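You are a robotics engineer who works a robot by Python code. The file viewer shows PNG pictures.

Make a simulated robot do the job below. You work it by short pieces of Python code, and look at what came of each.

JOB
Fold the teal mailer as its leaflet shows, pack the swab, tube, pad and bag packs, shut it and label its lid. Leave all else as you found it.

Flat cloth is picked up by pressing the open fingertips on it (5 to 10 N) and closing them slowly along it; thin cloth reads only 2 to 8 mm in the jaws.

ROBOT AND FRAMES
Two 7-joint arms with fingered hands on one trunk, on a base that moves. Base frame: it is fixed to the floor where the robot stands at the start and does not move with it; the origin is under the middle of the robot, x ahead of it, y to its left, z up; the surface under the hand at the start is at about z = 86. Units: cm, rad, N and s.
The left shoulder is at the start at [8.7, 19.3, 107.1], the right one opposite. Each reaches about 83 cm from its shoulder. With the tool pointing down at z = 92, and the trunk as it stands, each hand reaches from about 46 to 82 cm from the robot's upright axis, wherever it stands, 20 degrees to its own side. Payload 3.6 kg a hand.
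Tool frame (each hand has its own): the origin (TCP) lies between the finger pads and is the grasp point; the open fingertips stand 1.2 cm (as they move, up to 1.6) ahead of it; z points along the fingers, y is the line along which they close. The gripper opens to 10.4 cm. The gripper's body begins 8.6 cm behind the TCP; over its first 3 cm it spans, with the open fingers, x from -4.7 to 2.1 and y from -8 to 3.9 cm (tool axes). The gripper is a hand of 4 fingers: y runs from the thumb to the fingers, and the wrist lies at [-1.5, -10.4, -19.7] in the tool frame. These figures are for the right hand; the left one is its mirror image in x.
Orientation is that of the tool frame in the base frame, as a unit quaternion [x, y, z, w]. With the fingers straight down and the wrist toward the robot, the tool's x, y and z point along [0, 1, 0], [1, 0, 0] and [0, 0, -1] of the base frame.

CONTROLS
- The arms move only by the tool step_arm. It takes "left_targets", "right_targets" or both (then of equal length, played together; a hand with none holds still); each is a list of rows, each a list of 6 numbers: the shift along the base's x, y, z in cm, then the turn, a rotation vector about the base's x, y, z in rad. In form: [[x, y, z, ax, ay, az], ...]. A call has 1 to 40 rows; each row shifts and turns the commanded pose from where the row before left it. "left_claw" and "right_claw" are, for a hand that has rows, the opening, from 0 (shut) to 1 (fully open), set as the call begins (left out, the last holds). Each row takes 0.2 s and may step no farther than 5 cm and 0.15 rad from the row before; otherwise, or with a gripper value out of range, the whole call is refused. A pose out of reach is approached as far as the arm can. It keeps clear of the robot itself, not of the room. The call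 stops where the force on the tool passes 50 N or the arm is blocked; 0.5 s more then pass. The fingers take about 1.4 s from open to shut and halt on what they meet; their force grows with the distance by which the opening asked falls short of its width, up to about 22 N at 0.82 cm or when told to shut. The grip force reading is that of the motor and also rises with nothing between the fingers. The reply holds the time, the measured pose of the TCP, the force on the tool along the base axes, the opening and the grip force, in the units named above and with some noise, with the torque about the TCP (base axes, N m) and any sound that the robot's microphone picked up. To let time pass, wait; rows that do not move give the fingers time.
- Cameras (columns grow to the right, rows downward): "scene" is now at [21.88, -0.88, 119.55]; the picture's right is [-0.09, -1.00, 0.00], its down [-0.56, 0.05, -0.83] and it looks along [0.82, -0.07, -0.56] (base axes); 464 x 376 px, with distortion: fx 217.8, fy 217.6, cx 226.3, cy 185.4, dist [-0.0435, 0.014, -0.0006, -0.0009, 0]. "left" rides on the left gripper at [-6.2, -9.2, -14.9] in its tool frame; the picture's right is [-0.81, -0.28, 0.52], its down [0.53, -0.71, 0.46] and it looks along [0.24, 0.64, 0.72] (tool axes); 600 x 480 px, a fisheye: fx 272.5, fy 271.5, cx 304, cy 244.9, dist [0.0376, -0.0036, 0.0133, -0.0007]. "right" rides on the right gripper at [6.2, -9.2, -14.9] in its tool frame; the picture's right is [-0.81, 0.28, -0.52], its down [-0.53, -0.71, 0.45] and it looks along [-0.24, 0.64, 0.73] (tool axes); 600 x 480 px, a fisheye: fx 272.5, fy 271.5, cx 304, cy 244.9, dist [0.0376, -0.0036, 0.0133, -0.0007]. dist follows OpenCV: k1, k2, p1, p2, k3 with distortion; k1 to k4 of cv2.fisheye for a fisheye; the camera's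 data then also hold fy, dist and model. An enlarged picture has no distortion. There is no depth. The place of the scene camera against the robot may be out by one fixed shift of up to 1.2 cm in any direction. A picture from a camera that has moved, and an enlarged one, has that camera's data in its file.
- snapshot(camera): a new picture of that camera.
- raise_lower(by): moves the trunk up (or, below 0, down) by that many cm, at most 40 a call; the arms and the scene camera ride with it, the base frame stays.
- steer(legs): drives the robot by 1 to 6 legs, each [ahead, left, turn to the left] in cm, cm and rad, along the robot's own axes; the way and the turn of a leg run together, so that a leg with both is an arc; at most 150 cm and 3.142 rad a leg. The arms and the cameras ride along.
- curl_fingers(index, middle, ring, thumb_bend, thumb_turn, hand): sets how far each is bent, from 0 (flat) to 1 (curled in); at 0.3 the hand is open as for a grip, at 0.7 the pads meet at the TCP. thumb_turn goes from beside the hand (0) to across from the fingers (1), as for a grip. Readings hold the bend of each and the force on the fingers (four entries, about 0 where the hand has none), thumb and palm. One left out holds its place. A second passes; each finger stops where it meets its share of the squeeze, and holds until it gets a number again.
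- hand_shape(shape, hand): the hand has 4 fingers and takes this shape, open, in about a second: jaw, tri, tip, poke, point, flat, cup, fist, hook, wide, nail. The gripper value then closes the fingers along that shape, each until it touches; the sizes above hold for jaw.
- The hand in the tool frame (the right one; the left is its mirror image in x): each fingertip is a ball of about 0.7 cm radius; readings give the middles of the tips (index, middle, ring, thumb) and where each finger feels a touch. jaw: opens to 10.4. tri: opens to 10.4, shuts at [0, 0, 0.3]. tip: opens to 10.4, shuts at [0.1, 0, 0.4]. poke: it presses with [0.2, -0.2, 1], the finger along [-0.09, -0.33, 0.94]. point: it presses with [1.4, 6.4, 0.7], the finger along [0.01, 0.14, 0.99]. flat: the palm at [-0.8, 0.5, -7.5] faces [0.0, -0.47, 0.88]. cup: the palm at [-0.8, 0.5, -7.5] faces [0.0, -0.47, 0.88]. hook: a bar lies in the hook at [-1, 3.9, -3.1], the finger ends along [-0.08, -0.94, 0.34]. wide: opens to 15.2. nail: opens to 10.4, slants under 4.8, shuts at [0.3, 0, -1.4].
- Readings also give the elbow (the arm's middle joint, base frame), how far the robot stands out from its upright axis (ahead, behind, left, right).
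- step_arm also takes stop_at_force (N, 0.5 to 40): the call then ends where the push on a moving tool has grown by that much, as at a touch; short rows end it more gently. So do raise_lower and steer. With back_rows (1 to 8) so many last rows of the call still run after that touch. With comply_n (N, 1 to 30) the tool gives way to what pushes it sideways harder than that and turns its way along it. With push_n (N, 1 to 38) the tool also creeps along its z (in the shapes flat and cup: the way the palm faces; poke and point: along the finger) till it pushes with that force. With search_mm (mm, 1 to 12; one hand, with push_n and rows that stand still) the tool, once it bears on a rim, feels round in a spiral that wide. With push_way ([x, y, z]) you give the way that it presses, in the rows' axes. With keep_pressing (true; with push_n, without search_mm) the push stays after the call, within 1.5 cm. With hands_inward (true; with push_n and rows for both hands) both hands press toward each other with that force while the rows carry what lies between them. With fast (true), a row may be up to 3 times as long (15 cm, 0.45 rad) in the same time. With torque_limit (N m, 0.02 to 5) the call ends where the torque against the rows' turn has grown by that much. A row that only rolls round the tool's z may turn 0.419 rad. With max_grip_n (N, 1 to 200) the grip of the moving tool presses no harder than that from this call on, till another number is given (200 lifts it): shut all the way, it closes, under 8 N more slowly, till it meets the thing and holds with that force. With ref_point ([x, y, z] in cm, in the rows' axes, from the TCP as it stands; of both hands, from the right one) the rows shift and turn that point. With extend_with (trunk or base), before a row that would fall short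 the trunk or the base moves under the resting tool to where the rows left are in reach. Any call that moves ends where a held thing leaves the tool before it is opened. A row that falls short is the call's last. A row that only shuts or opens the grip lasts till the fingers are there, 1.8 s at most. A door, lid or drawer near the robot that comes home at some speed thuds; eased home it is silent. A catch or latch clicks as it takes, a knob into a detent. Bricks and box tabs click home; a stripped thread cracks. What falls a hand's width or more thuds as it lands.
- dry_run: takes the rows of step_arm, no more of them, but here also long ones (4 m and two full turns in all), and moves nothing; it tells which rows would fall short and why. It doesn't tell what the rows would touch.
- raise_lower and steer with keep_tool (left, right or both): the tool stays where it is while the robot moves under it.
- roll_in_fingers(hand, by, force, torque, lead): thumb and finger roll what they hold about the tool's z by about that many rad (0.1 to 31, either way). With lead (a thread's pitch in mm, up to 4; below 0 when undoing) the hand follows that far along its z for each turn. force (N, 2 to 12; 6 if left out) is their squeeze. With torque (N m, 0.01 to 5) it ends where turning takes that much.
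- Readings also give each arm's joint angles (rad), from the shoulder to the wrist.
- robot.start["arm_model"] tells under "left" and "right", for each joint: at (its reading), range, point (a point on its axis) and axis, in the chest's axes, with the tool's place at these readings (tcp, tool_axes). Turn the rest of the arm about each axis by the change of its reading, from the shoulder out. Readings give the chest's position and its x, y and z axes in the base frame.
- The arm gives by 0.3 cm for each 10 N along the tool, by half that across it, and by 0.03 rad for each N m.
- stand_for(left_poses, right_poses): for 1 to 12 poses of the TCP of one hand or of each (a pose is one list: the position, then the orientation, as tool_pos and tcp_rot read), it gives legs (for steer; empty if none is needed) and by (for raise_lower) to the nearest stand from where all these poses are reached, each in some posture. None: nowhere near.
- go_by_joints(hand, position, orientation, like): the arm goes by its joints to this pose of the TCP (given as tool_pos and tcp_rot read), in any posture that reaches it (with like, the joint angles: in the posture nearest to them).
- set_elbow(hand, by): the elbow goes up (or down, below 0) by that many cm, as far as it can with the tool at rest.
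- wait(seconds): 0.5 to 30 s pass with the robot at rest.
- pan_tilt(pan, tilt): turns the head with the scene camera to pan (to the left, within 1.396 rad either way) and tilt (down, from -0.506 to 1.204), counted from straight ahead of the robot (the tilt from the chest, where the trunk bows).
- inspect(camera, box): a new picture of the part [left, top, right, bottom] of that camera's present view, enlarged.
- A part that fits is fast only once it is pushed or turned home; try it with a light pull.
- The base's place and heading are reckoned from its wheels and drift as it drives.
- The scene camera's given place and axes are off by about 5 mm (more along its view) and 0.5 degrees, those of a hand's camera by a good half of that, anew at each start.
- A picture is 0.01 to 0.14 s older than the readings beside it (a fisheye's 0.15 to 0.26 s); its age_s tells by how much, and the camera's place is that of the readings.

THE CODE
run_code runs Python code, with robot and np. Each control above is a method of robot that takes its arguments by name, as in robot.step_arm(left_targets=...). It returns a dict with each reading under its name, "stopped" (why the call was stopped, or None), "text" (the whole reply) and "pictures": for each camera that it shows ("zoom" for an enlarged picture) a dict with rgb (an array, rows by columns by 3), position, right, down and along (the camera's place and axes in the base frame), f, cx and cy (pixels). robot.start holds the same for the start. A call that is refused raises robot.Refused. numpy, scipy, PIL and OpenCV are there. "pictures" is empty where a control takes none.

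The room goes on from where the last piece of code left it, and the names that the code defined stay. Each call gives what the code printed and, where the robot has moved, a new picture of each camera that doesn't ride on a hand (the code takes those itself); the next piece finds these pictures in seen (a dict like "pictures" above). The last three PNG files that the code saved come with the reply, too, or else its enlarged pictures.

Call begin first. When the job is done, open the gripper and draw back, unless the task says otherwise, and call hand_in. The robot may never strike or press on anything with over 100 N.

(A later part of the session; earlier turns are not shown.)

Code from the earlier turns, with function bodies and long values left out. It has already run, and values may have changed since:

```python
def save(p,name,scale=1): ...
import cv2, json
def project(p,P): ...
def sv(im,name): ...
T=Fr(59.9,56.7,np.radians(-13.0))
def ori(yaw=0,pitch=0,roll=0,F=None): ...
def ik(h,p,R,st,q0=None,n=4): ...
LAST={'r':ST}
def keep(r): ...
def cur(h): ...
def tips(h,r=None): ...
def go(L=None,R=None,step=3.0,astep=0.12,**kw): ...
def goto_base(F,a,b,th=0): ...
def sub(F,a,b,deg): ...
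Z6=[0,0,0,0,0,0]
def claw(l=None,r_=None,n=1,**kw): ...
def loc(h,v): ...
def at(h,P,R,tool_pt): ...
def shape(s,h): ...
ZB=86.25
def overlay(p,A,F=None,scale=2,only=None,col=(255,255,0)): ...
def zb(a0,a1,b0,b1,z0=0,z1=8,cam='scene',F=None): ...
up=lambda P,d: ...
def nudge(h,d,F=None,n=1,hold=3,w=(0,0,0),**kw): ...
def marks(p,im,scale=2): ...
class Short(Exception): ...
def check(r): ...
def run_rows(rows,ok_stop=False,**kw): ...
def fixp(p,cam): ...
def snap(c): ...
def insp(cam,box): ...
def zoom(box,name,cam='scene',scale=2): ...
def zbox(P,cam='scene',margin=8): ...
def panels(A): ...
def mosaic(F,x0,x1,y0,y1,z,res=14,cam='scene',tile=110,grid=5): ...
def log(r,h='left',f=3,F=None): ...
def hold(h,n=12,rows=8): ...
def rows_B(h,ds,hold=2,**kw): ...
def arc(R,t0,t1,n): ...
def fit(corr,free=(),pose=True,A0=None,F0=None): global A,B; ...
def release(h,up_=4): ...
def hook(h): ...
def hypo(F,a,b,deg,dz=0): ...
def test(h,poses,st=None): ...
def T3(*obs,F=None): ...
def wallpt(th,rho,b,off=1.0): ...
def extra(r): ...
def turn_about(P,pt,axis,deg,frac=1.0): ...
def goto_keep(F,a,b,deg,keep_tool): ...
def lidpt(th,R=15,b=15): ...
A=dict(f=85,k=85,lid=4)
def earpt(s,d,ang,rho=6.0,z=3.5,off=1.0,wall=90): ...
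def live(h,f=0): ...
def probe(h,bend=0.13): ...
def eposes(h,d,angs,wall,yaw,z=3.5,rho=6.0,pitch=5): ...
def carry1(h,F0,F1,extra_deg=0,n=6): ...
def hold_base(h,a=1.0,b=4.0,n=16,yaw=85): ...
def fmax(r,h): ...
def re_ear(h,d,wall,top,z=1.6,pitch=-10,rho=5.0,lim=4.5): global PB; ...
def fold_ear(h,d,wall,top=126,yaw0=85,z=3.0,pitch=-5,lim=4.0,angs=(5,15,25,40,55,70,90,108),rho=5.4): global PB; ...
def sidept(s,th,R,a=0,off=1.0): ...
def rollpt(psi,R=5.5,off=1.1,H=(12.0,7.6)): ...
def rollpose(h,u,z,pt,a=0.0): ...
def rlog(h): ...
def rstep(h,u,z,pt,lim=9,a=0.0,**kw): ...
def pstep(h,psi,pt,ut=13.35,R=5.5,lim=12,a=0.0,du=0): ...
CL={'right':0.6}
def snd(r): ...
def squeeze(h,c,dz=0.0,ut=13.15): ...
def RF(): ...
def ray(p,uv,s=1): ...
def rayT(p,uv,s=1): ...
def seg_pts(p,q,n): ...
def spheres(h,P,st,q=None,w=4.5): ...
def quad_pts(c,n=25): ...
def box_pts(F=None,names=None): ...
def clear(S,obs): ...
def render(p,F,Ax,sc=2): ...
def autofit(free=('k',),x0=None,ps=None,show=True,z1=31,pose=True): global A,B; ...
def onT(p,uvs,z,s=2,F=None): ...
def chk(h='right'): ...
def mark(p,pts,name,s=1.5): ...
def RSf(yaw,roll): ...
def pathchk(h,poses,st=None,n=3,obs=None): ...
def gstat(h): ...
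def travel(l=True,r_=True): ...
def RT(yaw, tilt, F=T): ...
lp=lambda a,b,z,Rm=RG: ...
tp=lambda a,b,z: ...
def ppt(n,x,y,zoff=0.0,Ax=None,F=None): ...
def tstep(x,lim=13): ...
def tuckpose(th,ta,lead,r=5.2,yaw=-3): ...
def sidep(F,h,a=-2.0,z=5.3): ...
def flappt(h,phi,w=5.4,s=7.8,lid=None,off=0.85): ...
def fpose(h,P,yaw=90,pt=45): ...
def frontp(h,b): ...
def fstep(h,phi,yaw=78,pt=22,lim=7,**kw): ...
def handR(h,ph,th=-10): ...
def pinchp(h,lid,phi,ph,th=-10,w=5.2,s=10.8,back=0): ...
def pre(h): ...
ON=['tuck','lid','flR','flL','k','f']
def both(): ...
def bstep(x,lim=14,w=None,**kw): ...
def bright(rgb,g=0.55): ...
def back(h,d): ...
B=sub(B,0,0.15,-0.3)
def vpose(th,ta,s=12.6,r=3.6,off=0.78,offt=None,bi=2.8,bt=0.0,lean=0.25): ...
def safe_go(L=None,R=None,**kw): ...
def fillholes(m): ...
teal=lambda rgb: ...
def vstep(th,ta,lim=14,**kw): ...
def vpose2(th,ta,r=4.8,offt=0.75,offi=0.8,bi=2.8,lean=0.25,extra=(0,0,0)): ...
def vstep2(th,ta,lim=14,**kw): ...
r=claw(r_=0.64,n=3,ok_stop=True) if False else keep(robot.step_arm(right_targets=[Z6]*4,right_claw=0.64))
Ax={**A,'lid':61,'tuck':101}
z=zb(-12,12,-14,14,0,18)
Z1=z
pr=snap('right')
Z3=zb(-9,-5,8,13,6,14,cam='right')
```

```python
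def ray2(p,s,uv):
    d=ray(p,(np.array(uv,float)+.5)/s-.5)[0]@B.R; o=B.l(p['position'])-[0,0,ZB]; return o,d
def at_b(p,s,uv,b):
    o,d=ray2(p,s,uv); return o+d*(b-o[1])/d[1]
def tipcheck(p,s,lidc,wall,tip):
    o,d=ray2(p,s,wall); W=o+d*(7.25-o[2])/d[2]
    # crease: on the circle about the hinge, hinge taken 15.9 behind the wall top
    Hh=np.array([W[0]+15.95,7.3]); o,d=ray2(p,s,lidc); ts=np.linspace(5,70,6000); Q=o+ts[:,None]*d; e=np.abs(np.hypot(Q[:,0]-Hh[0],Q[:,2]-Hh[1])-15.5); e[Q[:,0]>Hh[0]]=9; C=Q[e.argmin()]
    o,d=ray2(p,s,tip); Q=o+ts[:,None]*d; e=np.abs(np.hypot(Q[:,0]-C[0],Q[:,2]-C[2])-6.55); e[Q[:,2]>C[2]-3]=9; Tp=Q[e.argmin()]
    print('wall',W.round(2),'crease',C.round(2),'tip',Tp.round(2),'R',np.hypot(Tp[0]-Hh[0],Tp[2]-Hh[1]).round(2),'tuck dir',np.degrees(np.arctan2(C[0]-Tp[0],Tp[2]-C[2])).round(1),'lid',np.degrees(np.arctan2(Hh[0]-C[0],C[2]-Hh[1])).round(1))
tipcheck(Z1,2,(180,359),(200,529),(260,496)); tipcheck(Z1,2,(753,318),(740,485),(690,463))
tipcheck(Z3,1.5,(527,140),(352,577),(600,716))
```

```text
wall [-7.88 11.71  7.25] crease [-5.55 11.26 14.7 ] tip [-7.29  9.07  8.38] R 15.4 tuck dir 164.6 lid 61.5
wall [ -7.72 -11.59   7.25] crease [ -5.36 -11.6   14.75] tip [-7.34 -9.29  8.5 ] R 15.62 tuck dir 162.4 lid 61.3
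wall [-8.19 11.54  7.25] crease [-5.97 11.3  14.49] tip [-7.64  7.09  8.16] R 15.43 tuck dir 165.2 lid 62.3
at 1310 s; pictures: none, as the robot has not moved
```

```python
vstep2(64,103,r=4.3); vstep2(67.5,102.5,r=4.3)
Z3=zb(-9,-5,8,13,4,13,cam='right'); save(Z3,'r2.png',1.2)
if LAST['r']['right_mean force'][2]<7:
    vstep2(70.5,101,r=4.3)
z=zb(-12,12,-14,14,0,18); save(z,'z.png',2)
pr=snap('right'); save(pr,'r.png',1.5)
```

```text
(64, 103) s 9.6 idx [-0.11  2.52 11.88] th [-7.49 -0.13 10.08] ff 0.0 2.9 F [-3.  -0.2  1.8] L 2.3 1.2 []
(67.5, 102.5) s 9.8 idx [-0.41  2.61 11.77] th [-7.82  0.13  9.42] ff 0.3 2.4 F [-2.6 -1.   1.7] L 1.2 1.4 []
(70.5, 101) s 9.7 idx [-0.51  2.68 11.09] th [-7.61  0.1   8.42] ff 3.4 3.5 F [-2.3  0.6  2.1] L 1.4 0.6 []
at 1319 s; pictures: scene, r2.png, z.png, r.png
```

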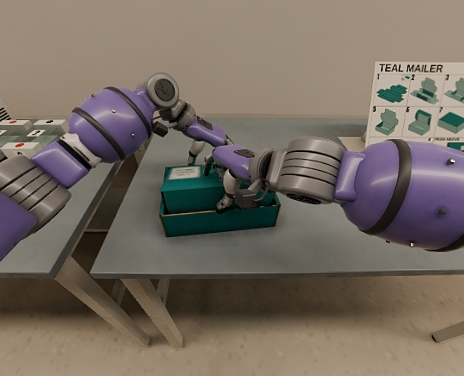

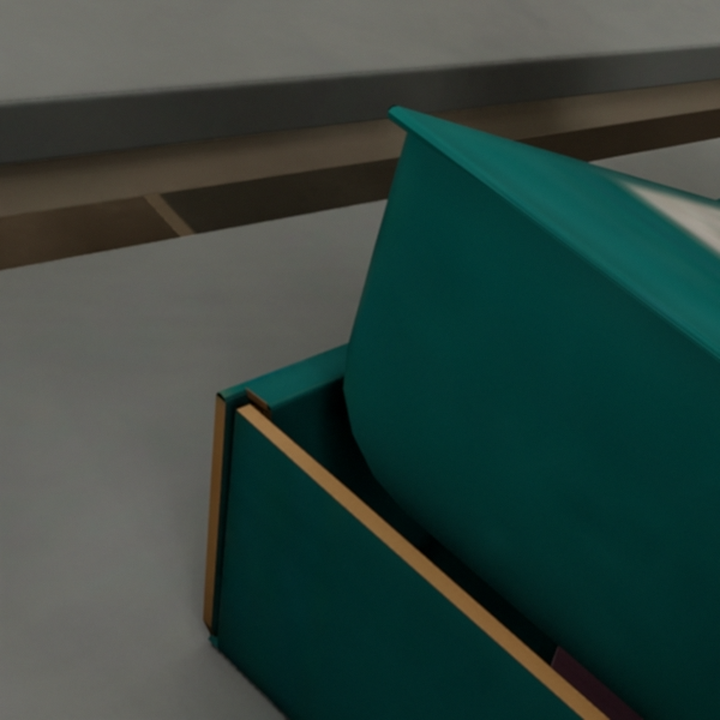

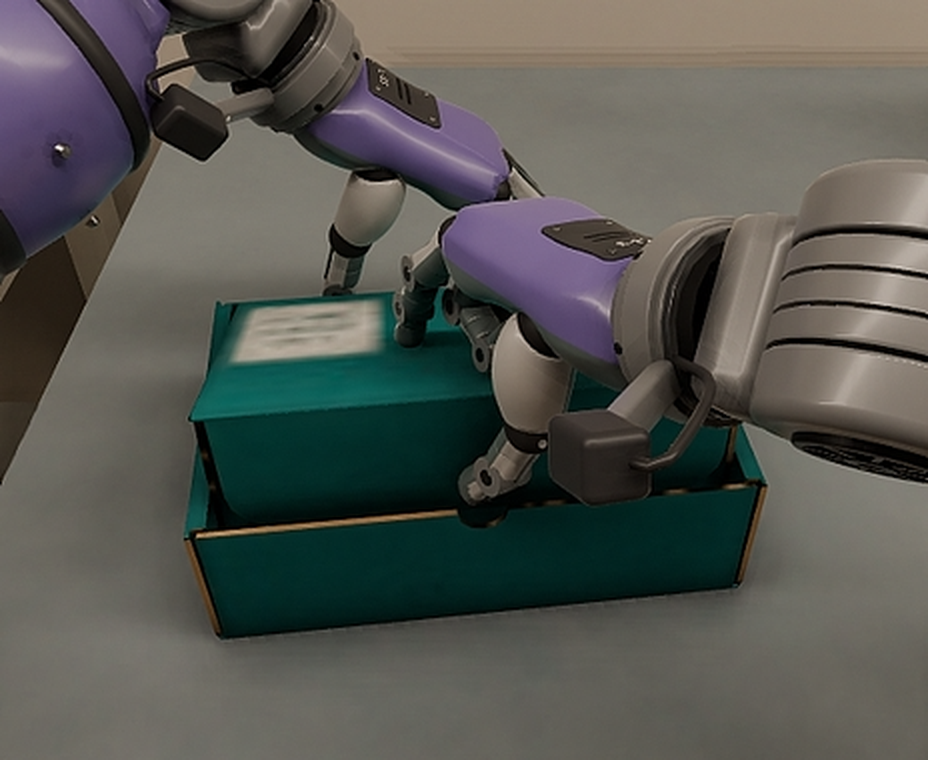

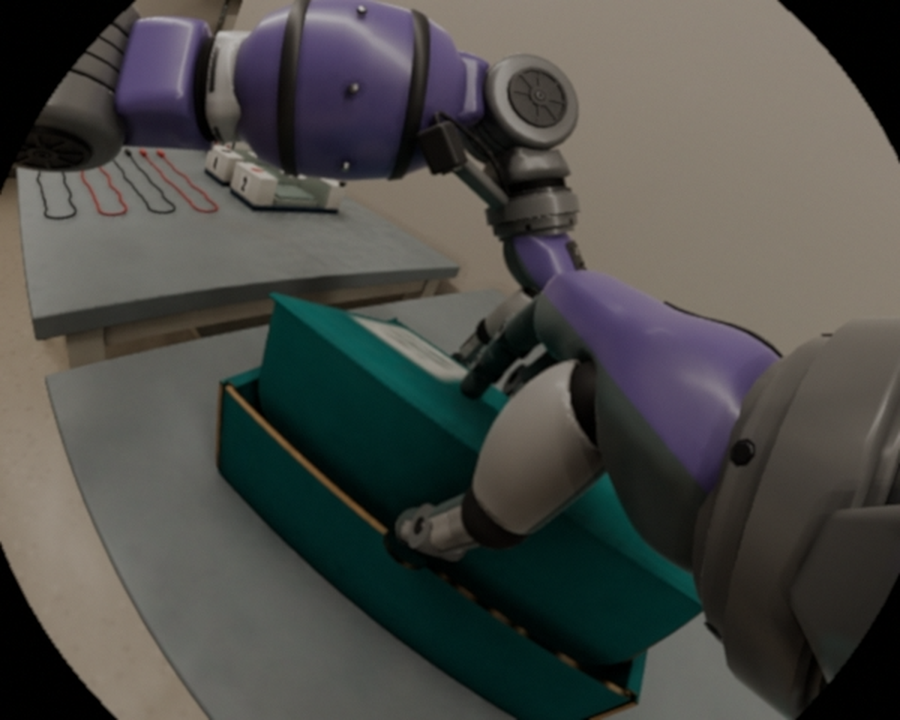

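```python
vstep2(72.5,100,r=4.3)
p0,R0_=cur('right'); y=R0_[:,1]
d=-y*1.1
r=keep(robot.step_arm(right_targets=[[float(x) for x in np.r_[d/2,0,0,0]]]*2+[Z6]*3,right_claw=0.85)); print(r['stopped'],B.l(tips('right'))[[0,3]]-[0,0,ZB],r['right_finger forces'])
def ipose(th,s=11.0,b=1.5,off=0.75,R_=None):
    return at('right',ppt('lid',15.4+s,b,-off,dict(lid=th)),R_,live('right',0))
RI=ori(25,-14,F=B)
Pm=ipose(73,s=9.7,b=2.7,R_=RI); r=go(R=[Pm,Pm],step=0.5,astep=0.06,ok_stop=True); print(r['stopped'],B.l(tips('right'))[[0,3]]-[0,0,ZB],r['right_finger forces'])
z=zb(-12,12,-14,14,0,18); save(z,'z.png',2)
pr=snap('right'); save(pr,'r.png',1.5)
```

```text
(72.5, 100) s 10.0 idx [-1.09  2.58 11.01] th [-7.88 -0.06  8.  ] ff 3.6 2.8 F [-0.7  0.2  1.6] L 0.9 0.1 []
None [[-0.93  2.59 11.02]
 [-9.77 -1.16  6.88]] [0.1, 1.8, 0.0, 0.0, 0.0, 0.0]
None [[ -1.13   2.38  10.74]
 [-10.18  -1.87  13.29]] [0.0, 0.0, 0.1, 0.0, 0.0, 0.0]
at 1327 s; pictures: scene, z.png, r.png
```

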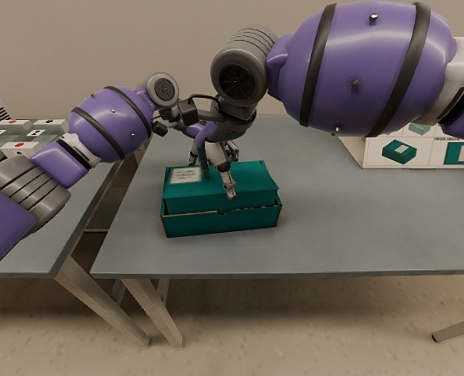

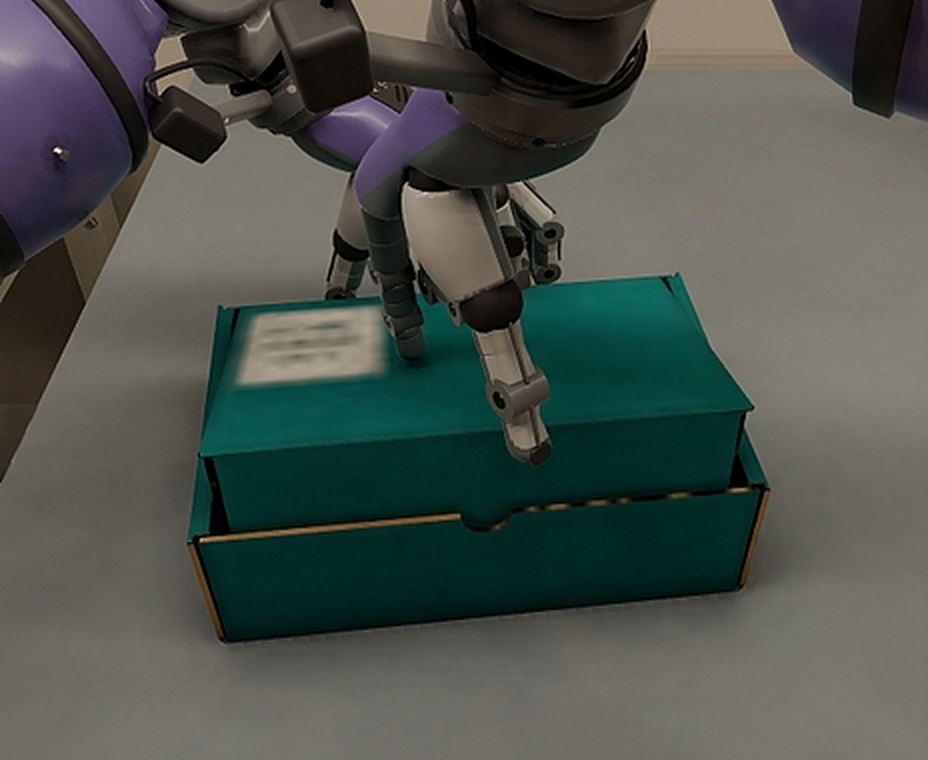

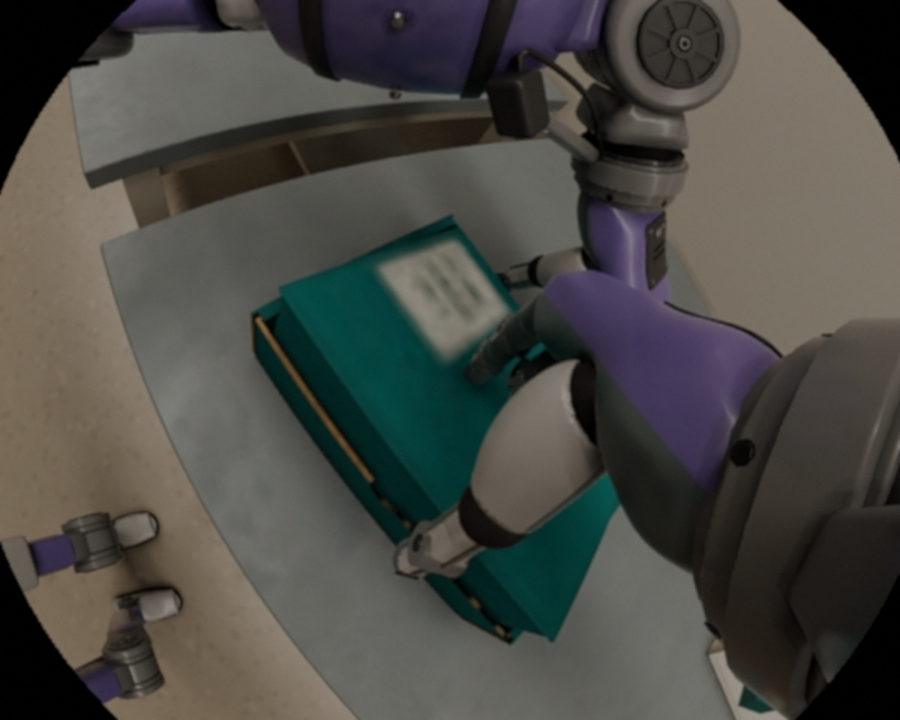

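```python
p0,R0_=cur('left'); go(L=[(p0+B.R@[2.5,0,0],R0_),(p0+B.R@[4,2,6],R0_),(B.w([12,16,99]),R0_),(B.w([2,30,103]),RT(-80,3,B))],step=2)
B=sub(B,-0.2,-0.15,0)
RI=ori(25,-8,F=B)
go(R=[ipose(72,s=13,b=0,R_=RI)],step=1)
for th in (78,82,86,89,91):
    P=ipose(th,s=13,b=0,R_=RI); r=go(R=[P]*3,step=0.4,ok_stop=True); print(th,(B.l(tips('right'))[0]-[0,0,ZB]).round(2),r['right_finger forces'],r['right_mean force'],snd(r))
    if r['right_mean force'][2]>10: break
z=zb(-12,12,-14,14,0,14); save(z,'z.png',2)
pl=snap('left'); save(pl,'l.png',1.5)
```

```text
78 [-4.45  0.15 10.93] [2.1, 0.0, 0.1, 0.1, 0.0, 0.0] [-0.25, -0.73, 1.81] []
82 [-4.54  0.08  9.81] [2.1, 0.0, 0.0, 0.0, 0.0, 0.0] [-0.16, 0.97, 2.42] []
86 [-4.47 -0.08  9.25] [3.1, 0.1, 0.0, 0.1, 0.0, 0.0] [0.52, 0.37, 2.86] []
89 [-5.13 -0.19  8.55] [2.7, 0.1, 0.0, 0.0, 0.1, 0.0] [0.41, -0.16, 2.68] []
91 [-4.78  0.12  7.59] [0.8, 0.0, 0.0, 0.0, 0.0, 0.0] [-0.51, -0.54, 1.26] []
at 1339 s; pictures: scene, z.png, l.png
```

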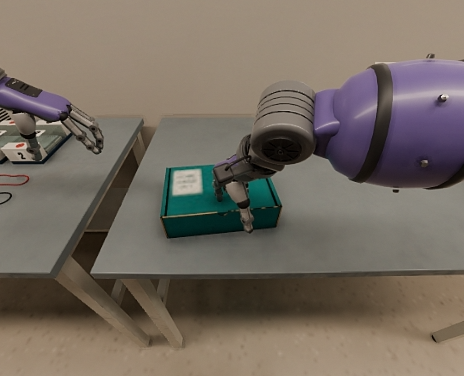

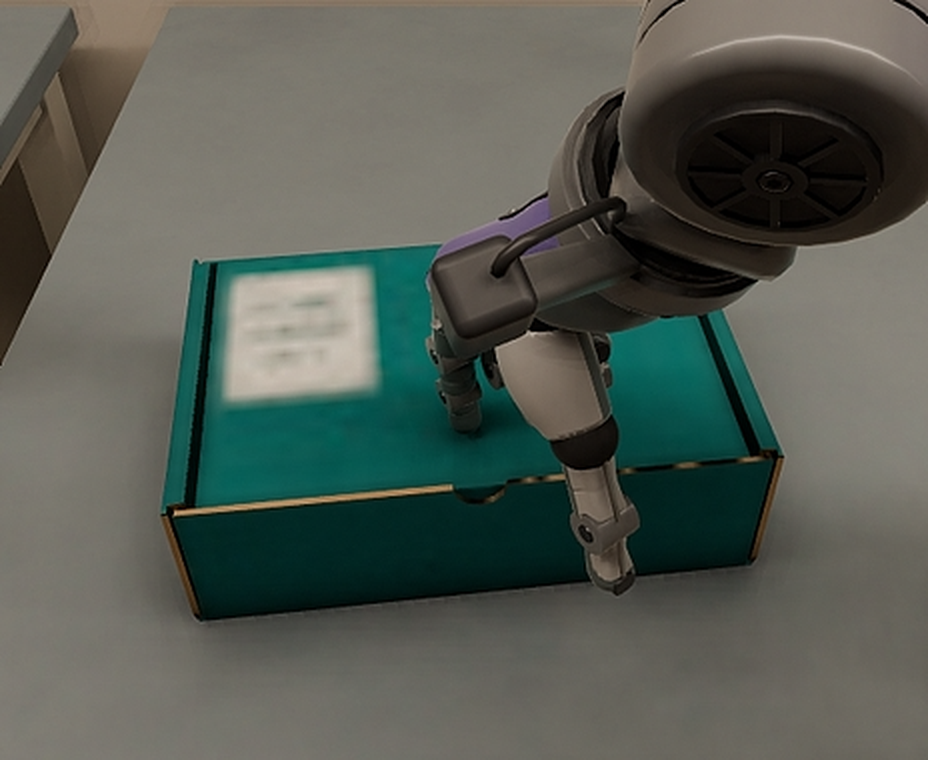

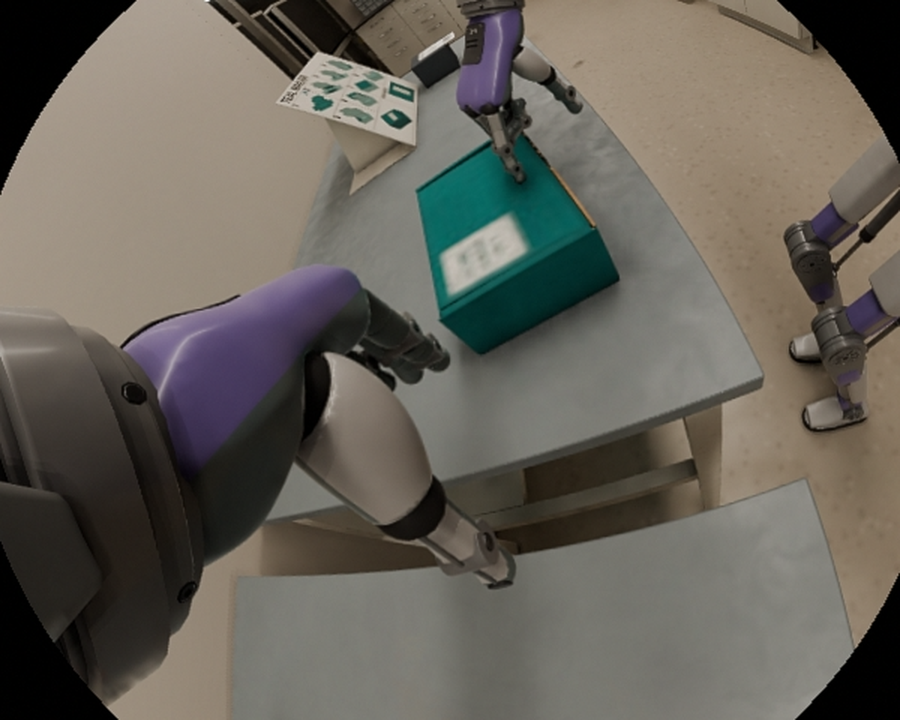

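```python
r=nudge('right',[0,0,1.5],n=3,hold=2); print(r['right_finger forces'],snd(r))
p0,R0_=cur('right'); go(R=[(p0+[0,0,6],R0_),(B.w([-8,-26,104]),ori(60,0,F=B))],step=2)
r=keep(robot.wait(seconds=8)); print(snd(r))
A.update(lid=91,tuck=88,flL=89,flR=89)
ps=autofit(free=(),ps=[zb(-10,10,-14,14,0,9)])
z=zb(-10,10,-14,14,0,9); save(z,'z.png',2); ZC=z
pr=zb(-9,9,-13,13,0,9,cam='right'); save(pr,'r.png',1.5)
```

```text
[0.1, 0.0, 0.0, 0.0, 0.1, 0.1] []
[]
shift [-0.25 -0.05  1.28] {} miss 0.012 B in T [ 16.65 -26.8 ] 6.7
at 1352 s; pictures: scene, fit.png, z.png, r.png
```

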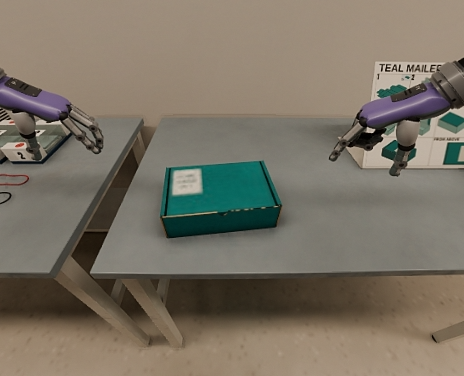

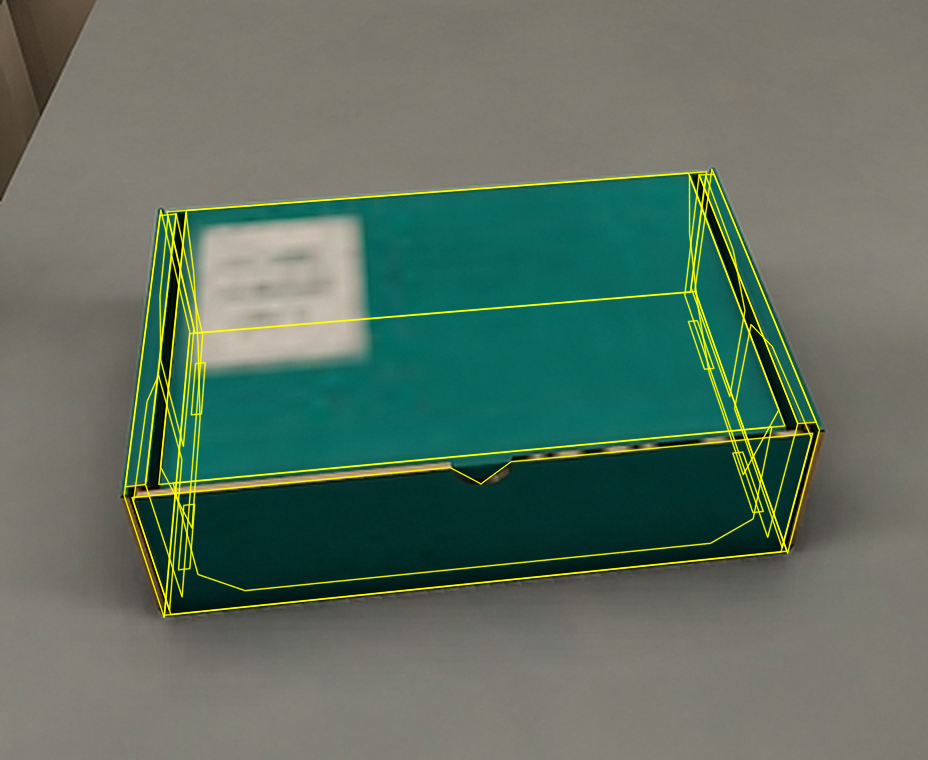

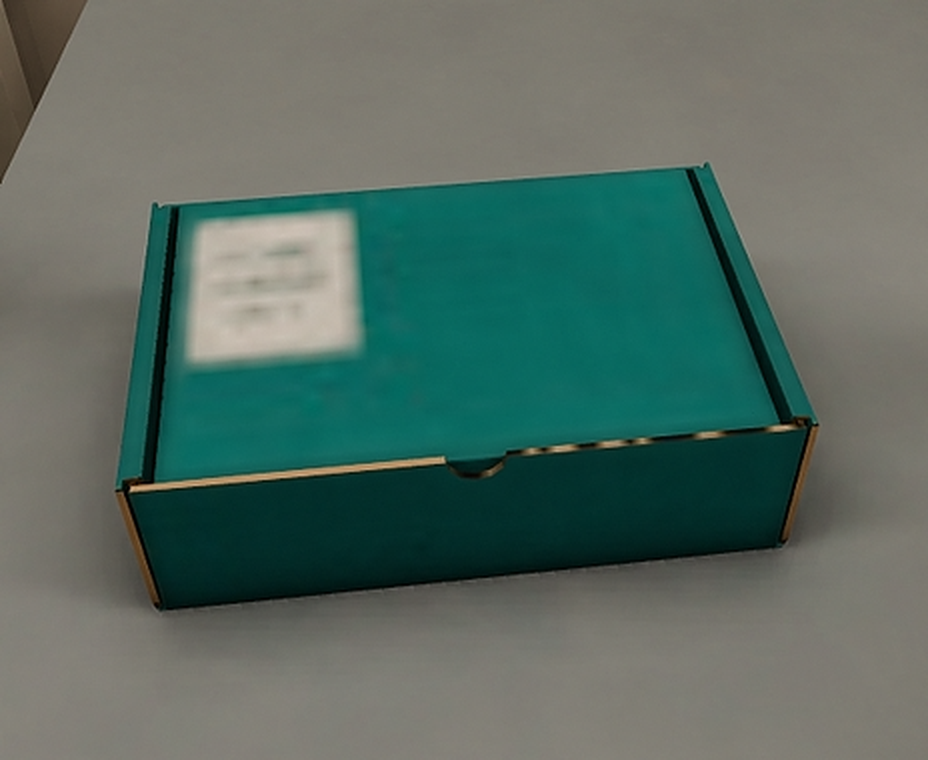

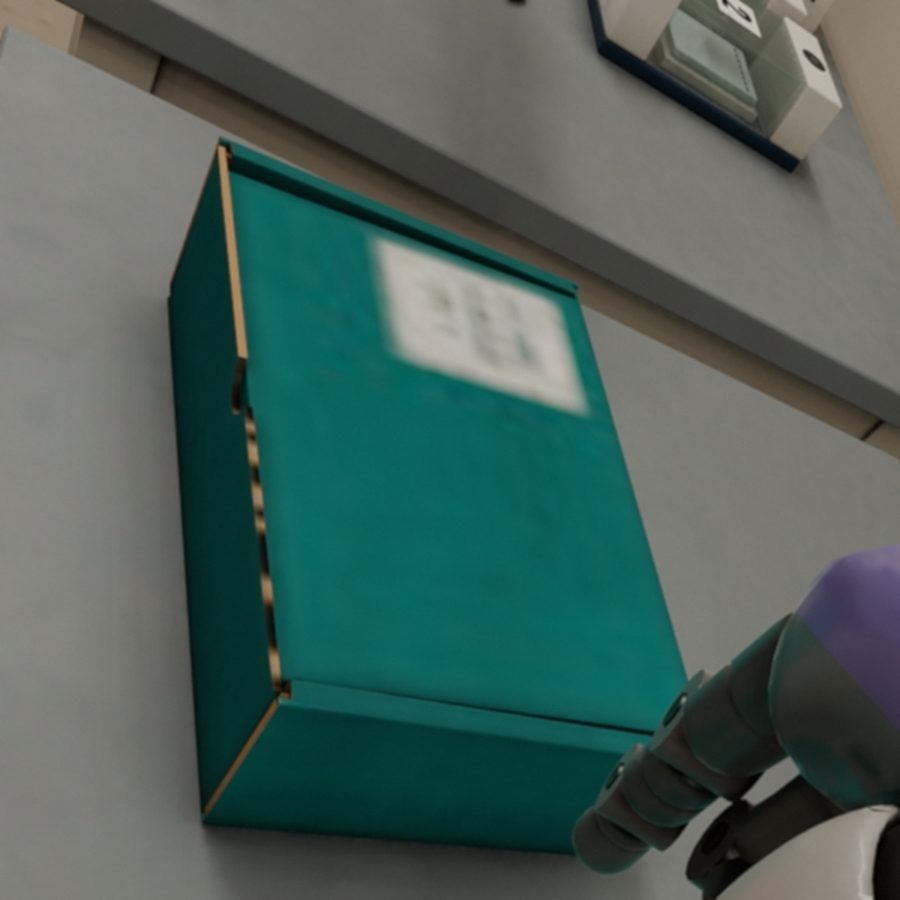

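```python
travel(); goto_base(T,-36,-92,0)
keep(robot.pan_tilt(pan=-0.2,tilt=0.6))
p=snap('scene'); save(p,'s.png',2)
# rectified view of the leaflet's lower half
O=np.array([31.7,-69.8,86.0]); U=np.array([0,-1.,0]); V=np.array([15.3,0,26.5]); V/=np.linalg.norm(V)
def leafview(u0,u1,v0,v1,res=40):
    us=u0+np.arange(int((u1-u0)*res))/res; vs=v1-np.arange(int((v1-v0)*res))/res; UU,VV=np.meshgrid(us,vs)
    P=T.w(O+UU[...,None]*U+VV[...,None]*V); z=zbox(P[[0,0,-1,-1],[0,-1,0,-1]],margin=3); q=project(z,P).astype(np.float32)
    return cv2.remap(z['rgb'],q[...,0],q[...,1],cv2.INTER_CUBIC)
LV=leafview(21,43,-0.5,12); sv(LV,'leaf.png'); sv(leafview(2,24,-0.5,12),'leaf2.png')
```

```text
base at [-35.49 -92.27] 0.5095200661480545 None
at 1363 s; pictures: scene, s.png, leaf.png, leaf2.png
```

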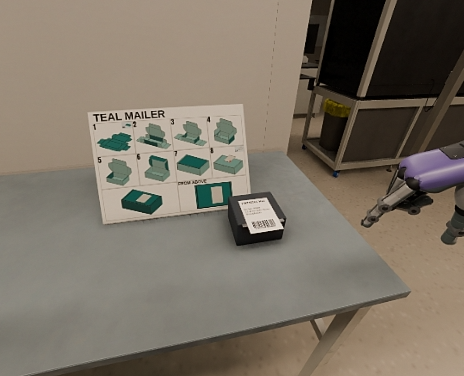

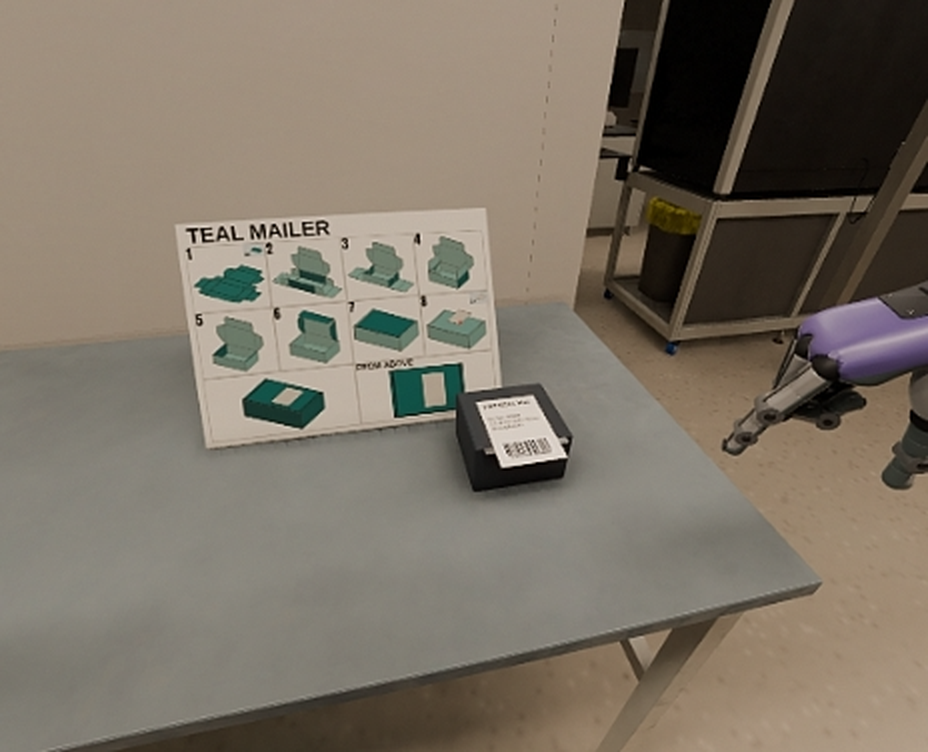

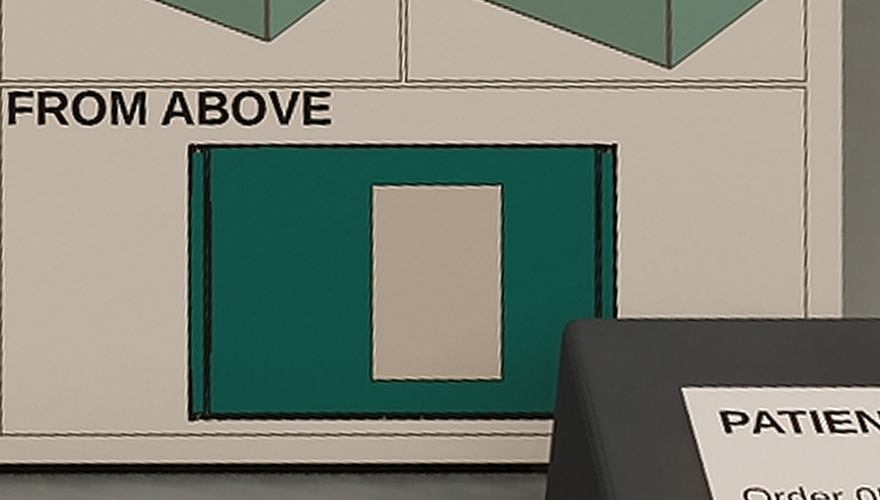

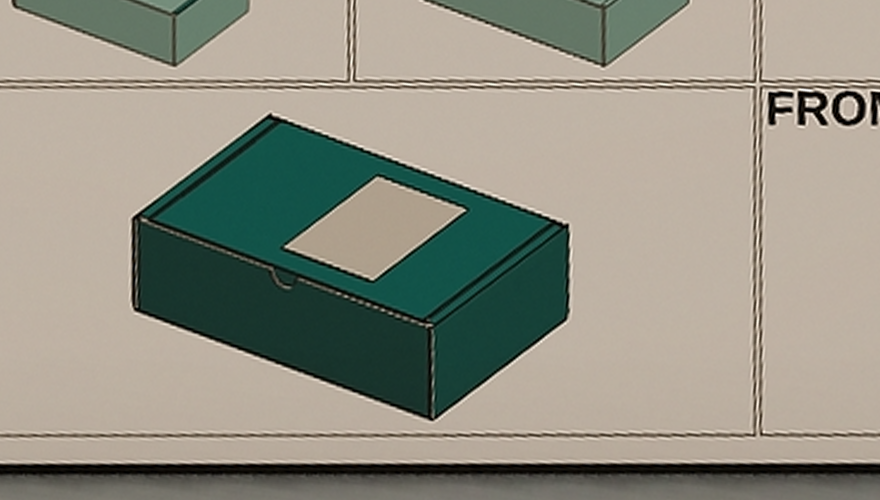

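```python
p=snap('scene'); save(p,'s.png',2)
```

```text
at 1363 s; pictures: s.png
```

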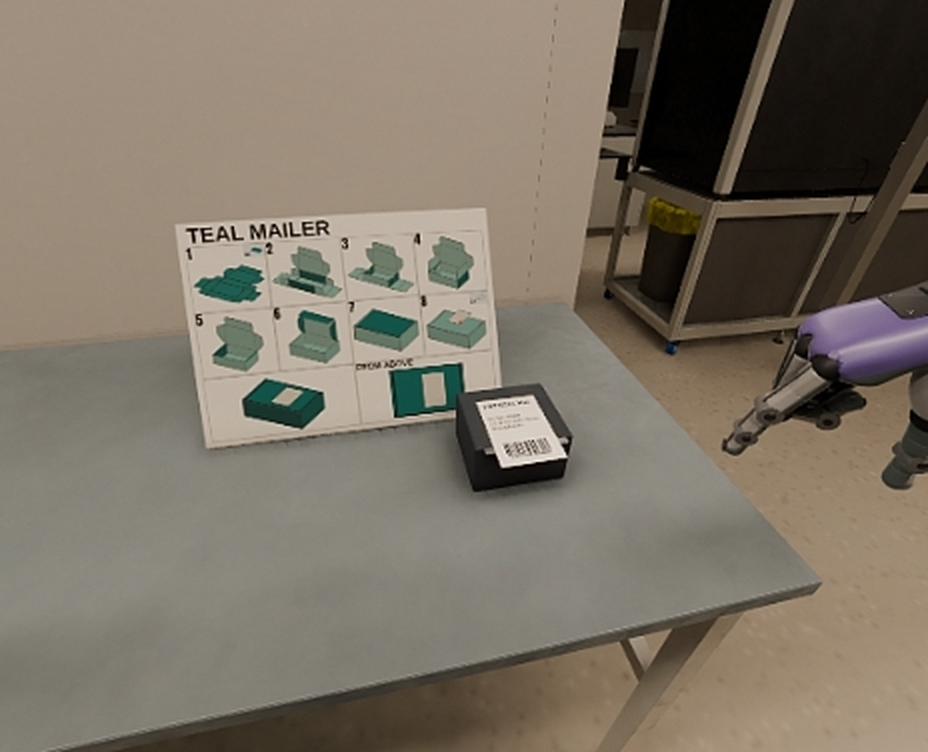

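```python
z1=insp('scene',[218,180,298,254]); save(z1,'z1.png',1.5)
z2=insp('scene',[205,138,255,182]); save(z2,'z2.png',1.5)
pr=snap('right'); pl=snap('left')
sv(np.hstack([pl['rgb'],pr['rgb']]),'h.png')
print(z1['rgb'].shape, LAST['r']['chest position'], T.l(z1['position']))
```

```text
(380, 464, 3) [9.51, -26.5, 117.36] [-16.41 -94.76 128.61]
at 1363 s; pictures: z1.png, z2.png, h.png
```

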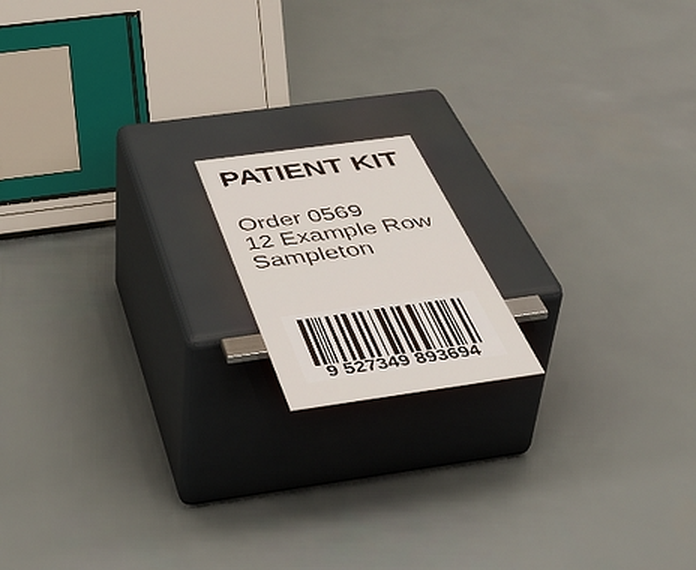

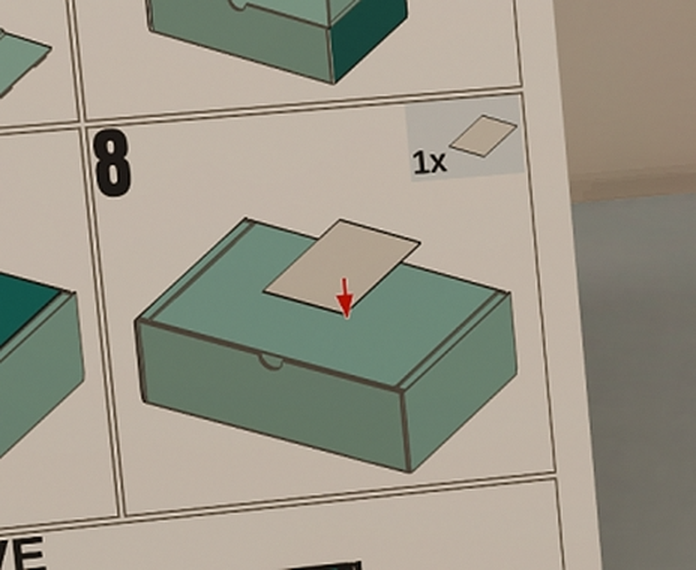

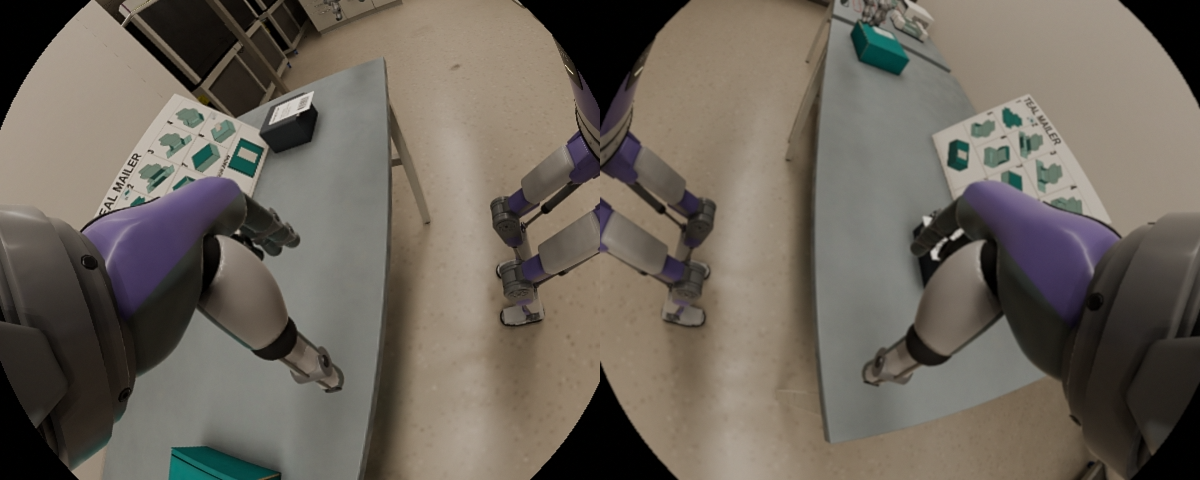

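```python
zl=insp('left',[245,80,335,160]); save(zl,'zl.png',1.5); print(zl['rgb'].shape)
```

```text
(600, 600, 3)
at 1363 s; pictures: zl.png
```

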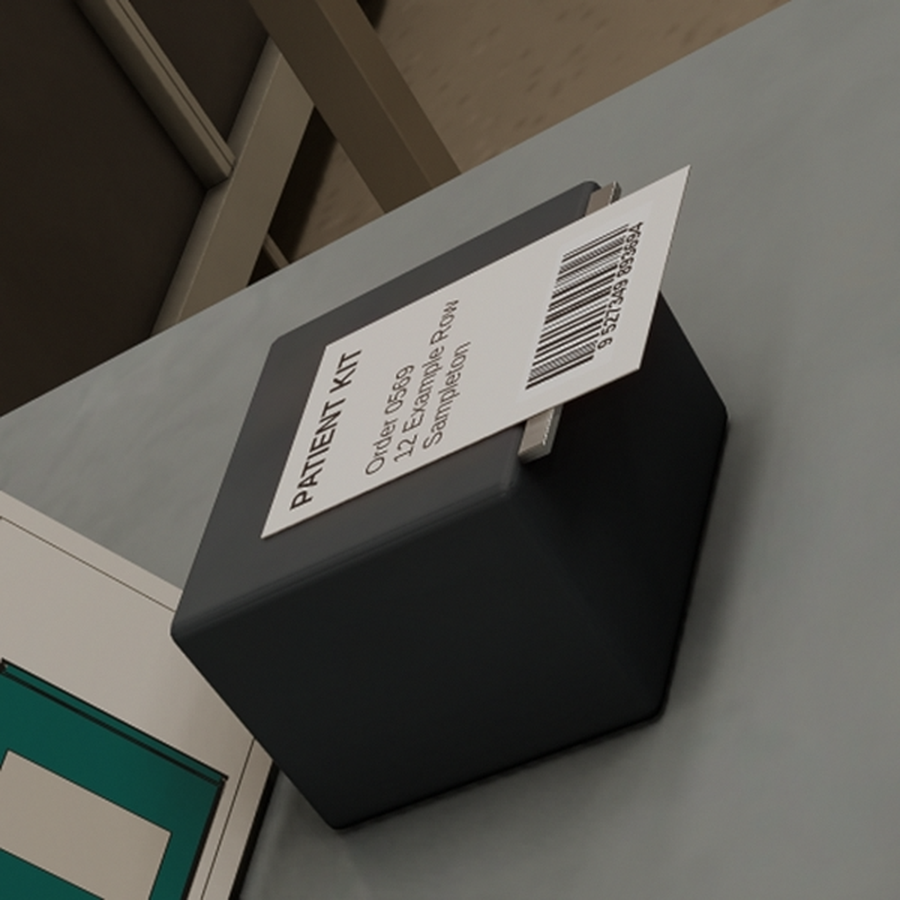

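```python
C=[T3((z1,1.5,a),(zl,1.5,b),F=T) for a,b in [((194,161),(261,539)),((411,135),(326,346)),((545,373),(689,166)),((291,411),(638,369))]]
print('bar'); T3((z1,1.5,(224,352)),(zl,1.5,(541,447)),F=T); T3((z1,1.5,(547,309)),(zl,1.5,(616,184)),F=T)
print('bottom'); T3((z1,1.5,(186,503)),(zl,1.5,(658,717)),F=T); T3((z1,1.5,(529,452)),(zl,1.5,(727,412)),F=T)
C=np.array(C); print([np.linalg.norm(C[i]-C[(i+1)%4]) for i in range(4)])
print(LAST['r']['text'])
```

```text
[  26.09 -105.99   93.78] [0.15, 0.15]
[  26.13 -113.66   93.77] [0.17, 0.17]
[  14.73 -113.66   93.75] [0.16, 0.16]
[  14.72 -106.08   93.71] [0.15, 0.15]
bar
[  17.24 -104.79   93.7 ] [0.09, 0.09]
[  17.21 -114.83   93.65] [0.1, 0.1]
bottom
[  18.17 -104.08   86.23] [0.14, 0.14]
[  18.   -115.67   86.41] [0.18, 0.18]
[np.float64(7.66602781149718), np.float64(11.398555278477504), np.float64(7.586598632184142), np.float64(11.365059882872668)]
time_s: 1363.0
left_tool_pos: [45.12, -1.57, 105.99]
left_tcp_rot: [0.988, 0.154, -0.001, -0.001]
left_wrist_force: [-0.2, -0.2, -0.3]
left_torque: [0.01, 0.0, 0.02]
left_width: 9.7
left_gripper_force: 0.0
left_shape: jaw
left_bend: [0.33, 0.32, 0.32, 0.34, 0.97]
left_finger forces: [0.0, 0.0, 0.1, 0.0, 0.1, 0.0]
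left_fingertips: [[-0.63, 5.34, 0.4], [1.09, 5.47, 0.37], [2.63, 5.58, 0.03], [0.02, -5.64, 0.12]]
left_joint angles: [1.307, 1.876, -0.634, 2.136, 2.281, -1.131, -0.759]
left_elbow: [18.08, 22.54, 123.18]
right_tool_pos: [31.89, -64.29, 106.27]
right_tcp_rot: [0.361, 0.933, 0.002, 0.001]
right_wrist_force: [-0.9, 0.0, 0.4]
right_torque: [-0.01, -0.02, -0.03]
right_width: 8.83
right_gripper_force: 0.1
right_shape: tip
right_bend: [0.36, 0.93, 0.95, 0.36, 0.98]
right_finger forces: [0.0, 0.0, 0.0, 0.1, 0.2, 0.0]
right_fingertips: [[-0.08, 5.13, 0.43], [-0.88, -0.39, -4.73], [-2.48, -0.76, -5.57], [-0.06, -5.21, 0.37]]
right_joint angles: [2.096, 1.724, -1.26, 2.122, 2.126, -1.323, -0.62]
right_elbow: [-1.59, -75.43, 117.41]
trunk travel left (down, up): [-39.7, 13.9]
robot x, y, heading: [4.56, -25.22, -0.218]
stands out: [41.5, 26.0, 56.5, 56.8]
chest position: [9.51, -26.5, 117.36]
chest axes: [[0.8582, -0.1899, -0.477], [0.216, 0.9764, 0.0], [0.4657, -0.103, 0.8789]]
head pan, tilt: [-0.199, 0.602]
stops so far: 1
at 1363 s; pictures: none, as the robot has not moved
```

```python
LZ=93.75; LB=-109.87; LA0=14.72
Pp=T.w([LA0+0.95,LB,LZ])
for a,b in [(-35.5,-92.3),(-42,-92.3),(-46,-92.3),(-50,-92.3),(-46,-100)]:
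  for dz in (0,-8):
    st=hypo(T,a,b,0,dz); out=[]
    for pit in (65,70):
        R=ori(0,pit,F=T)
        for off in ([0,0,0],[-6,0,0],[-6,0,8]):
            q,e,mg=ik('right',Pp+T.R@np.array(off),R,st); out.append('%.2f'%mg if e<0.01 else 'FAIL')
    print(a,b,dz,out)
```

```text
-35.5 -92.3 0 ['0.31', '0.17', 'FAIL', '0.37', '0.09', 'FAIL']
-35.5 -92.3 -8 ['0.11', 'FAIL', 'FAIL', '0.16', 'FAIL', 'FAIL']
-42 -92.3 0 ['0.50', '0.32', '0.12', '0.56', '0.39', '0.17']
-42 -92.3 -8 ['0.32', '0.12', 'FAIL', '0.36', '0.17', '0.02']
-46 -92.3 0 ['0.64', '0.44', '0.25', '0.70', '0.50', '0.30']
-46 -92.3 -8 ['0.46', '0.25', '0.13', '0.51', '0.30', '0.16']
-50 -92.3 0 ['0.79', '0.57', '0.39', '0.82', '0.63', '0.43']
-50 -92.3 -8 ['0.62', '0.39', '0.27', '0.66', '0.43', '0.30']
-46 -100 0 ['0.68', '0.48', '0.29', '0.67', '0.54', '0.34']
-46 -100 -8 ['0.50', '0.29', '0.17', '0.54', '0.34', '0.20']
at 1363 s; pictures: none, as the robot has not moved
```

```python
goto_base(T,-47,-92.3,0)
shape('tri','right')
for c in (0.0,0.25):
    r=claw(r_=c,n=3); print(c,r['right_width'],r['right_fingertips'],r['right_bend'])
Rg=ori(0,68,F=T)
pathchk('right',[(T.w([4,LB,104]),ori(0,45,F=T)),(T.w([8,LB,LZ+2]),Rg),(Pp,Rg)],n=3)
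```

```text
base at [-47.05 -92.56] -0.06343772898276925 None
0.0 0.01 [[1.15, 0.11, 0.32], [-0.97, 0.08, 0.27], [-2.54, -0.61, -6.09], [0.1, -0.16, 0.06]] [0.71, 0.72, 0.99, 0.72, 1.0]
0.25 2.58 [[0.93, 1.96, 0.4], [-0.93, 1.99, 0.29], [-2.47, -0.67, -5.47], [-0.01, -2.1, 0.29]] [0.6, 0.6, 0.95, 0.6, 1.0]
[  -6.6 -119.6  105.5] e 0.00 mg 0.17 leaf 39.8 ring | box 77.9 idxk 
[  -1.3 -114.7  104.8] e 0.15 mg 0.02 leaf 35.3 ring | box 73.6 idxk 
[   4.  -109.9  104. ] e 0.12 mg 0.02 leaf 31.0 idx | box 66.5 cam 
[   5.3 -109.9  101.2] e 0.00 mg 0.07 leaf 28.9 idx | box 65.3 cam 
[   6.7 -109.9   98.5] e 0.00 mg 0.21 leaf 26.7 idx | box 64.4 cam 
[   8.  -109.9   95.8] e 0.00 mg 0.40 leaf 24.6 idx | box 63.8 cam 
[  10.6 -109.9   95.1] e 0.00 mg 0.49 leaf 22.0 th | box 63.1 cam 
[  13.1 -109.9   94.4] e 0.00 mg 0.60 leaf 19.4 th | box 62.5 cam 
[  15.7 -109.9   93.8] e 0.00 mg 0.71 leaf 16.8 th | box 61.9 cam
at 1372 s; pictures: scene
```

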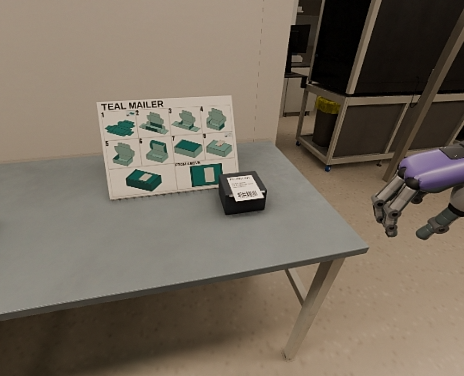

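```python
claw(r_=0.33,n=2)
W=[(T.w([3,-118,103]),ori(30,20,F=T)),(T.w([7,LB,99]),ori(0,50,F=T)),(T.w([9.5,LB,LZ]),Rg)]
pathchk('right',W,n=2)
safe_go(R=W); hold('right',3)
pr=snap('right'); save(pr,'r.png',1.5)
zs=zbox(T.w([[a,b,z] for a in(5,28) for b in(-103,-117) for z in(88,97)])); save(zs,'zs.png',1.5)
zl=zbox(T.w([[a,b,z] for a in(5,28) for b in(-103,-117) for z in(88,97)]),'left'); save(zl,'zl.png',1.5)
print(T.l(tips('right')))
```

```text
[  -4.4 -121.2  104.6] e 0.00 mg 0.37 leaf 37.5 ringk | box 78.7 idxk 
[   3. -118.  103.] e 0.00 mg 0.35 leaf 30.4 ring | box 75.6 idxk 
[   5.  -113.9  101. ] e 0.00 mg 0.14 leaf 28.3 ring | box 72.2 idxk 
[   7.  -109.9   99. ] e 0.00 mg 0.15 leaf 26.2 idx | box 64.5 cam 
[   8.2 -109.9   96.4] e 0.00 mg 0.30 leaf 24.2 idx | box 63.8 cam 
[   9.5 -109.9   93.8] e 0.00 mg 0.50 leaf 22.4 idx | box 63.3 cam 
hold right [0.1, 0.0, 0.0, 0.0, 0.0, 0.0] [-0.3, -0.7, 0.6]
[[  10.93 -108.81   95.02]
 [  10.91 -110.69   95.03]
 [   4.31 -112.23   94.42]
 [   9.05 -109.83   90.57]]
at 1379 s; pictures: scene, r.png, zs.png, zl.png
```

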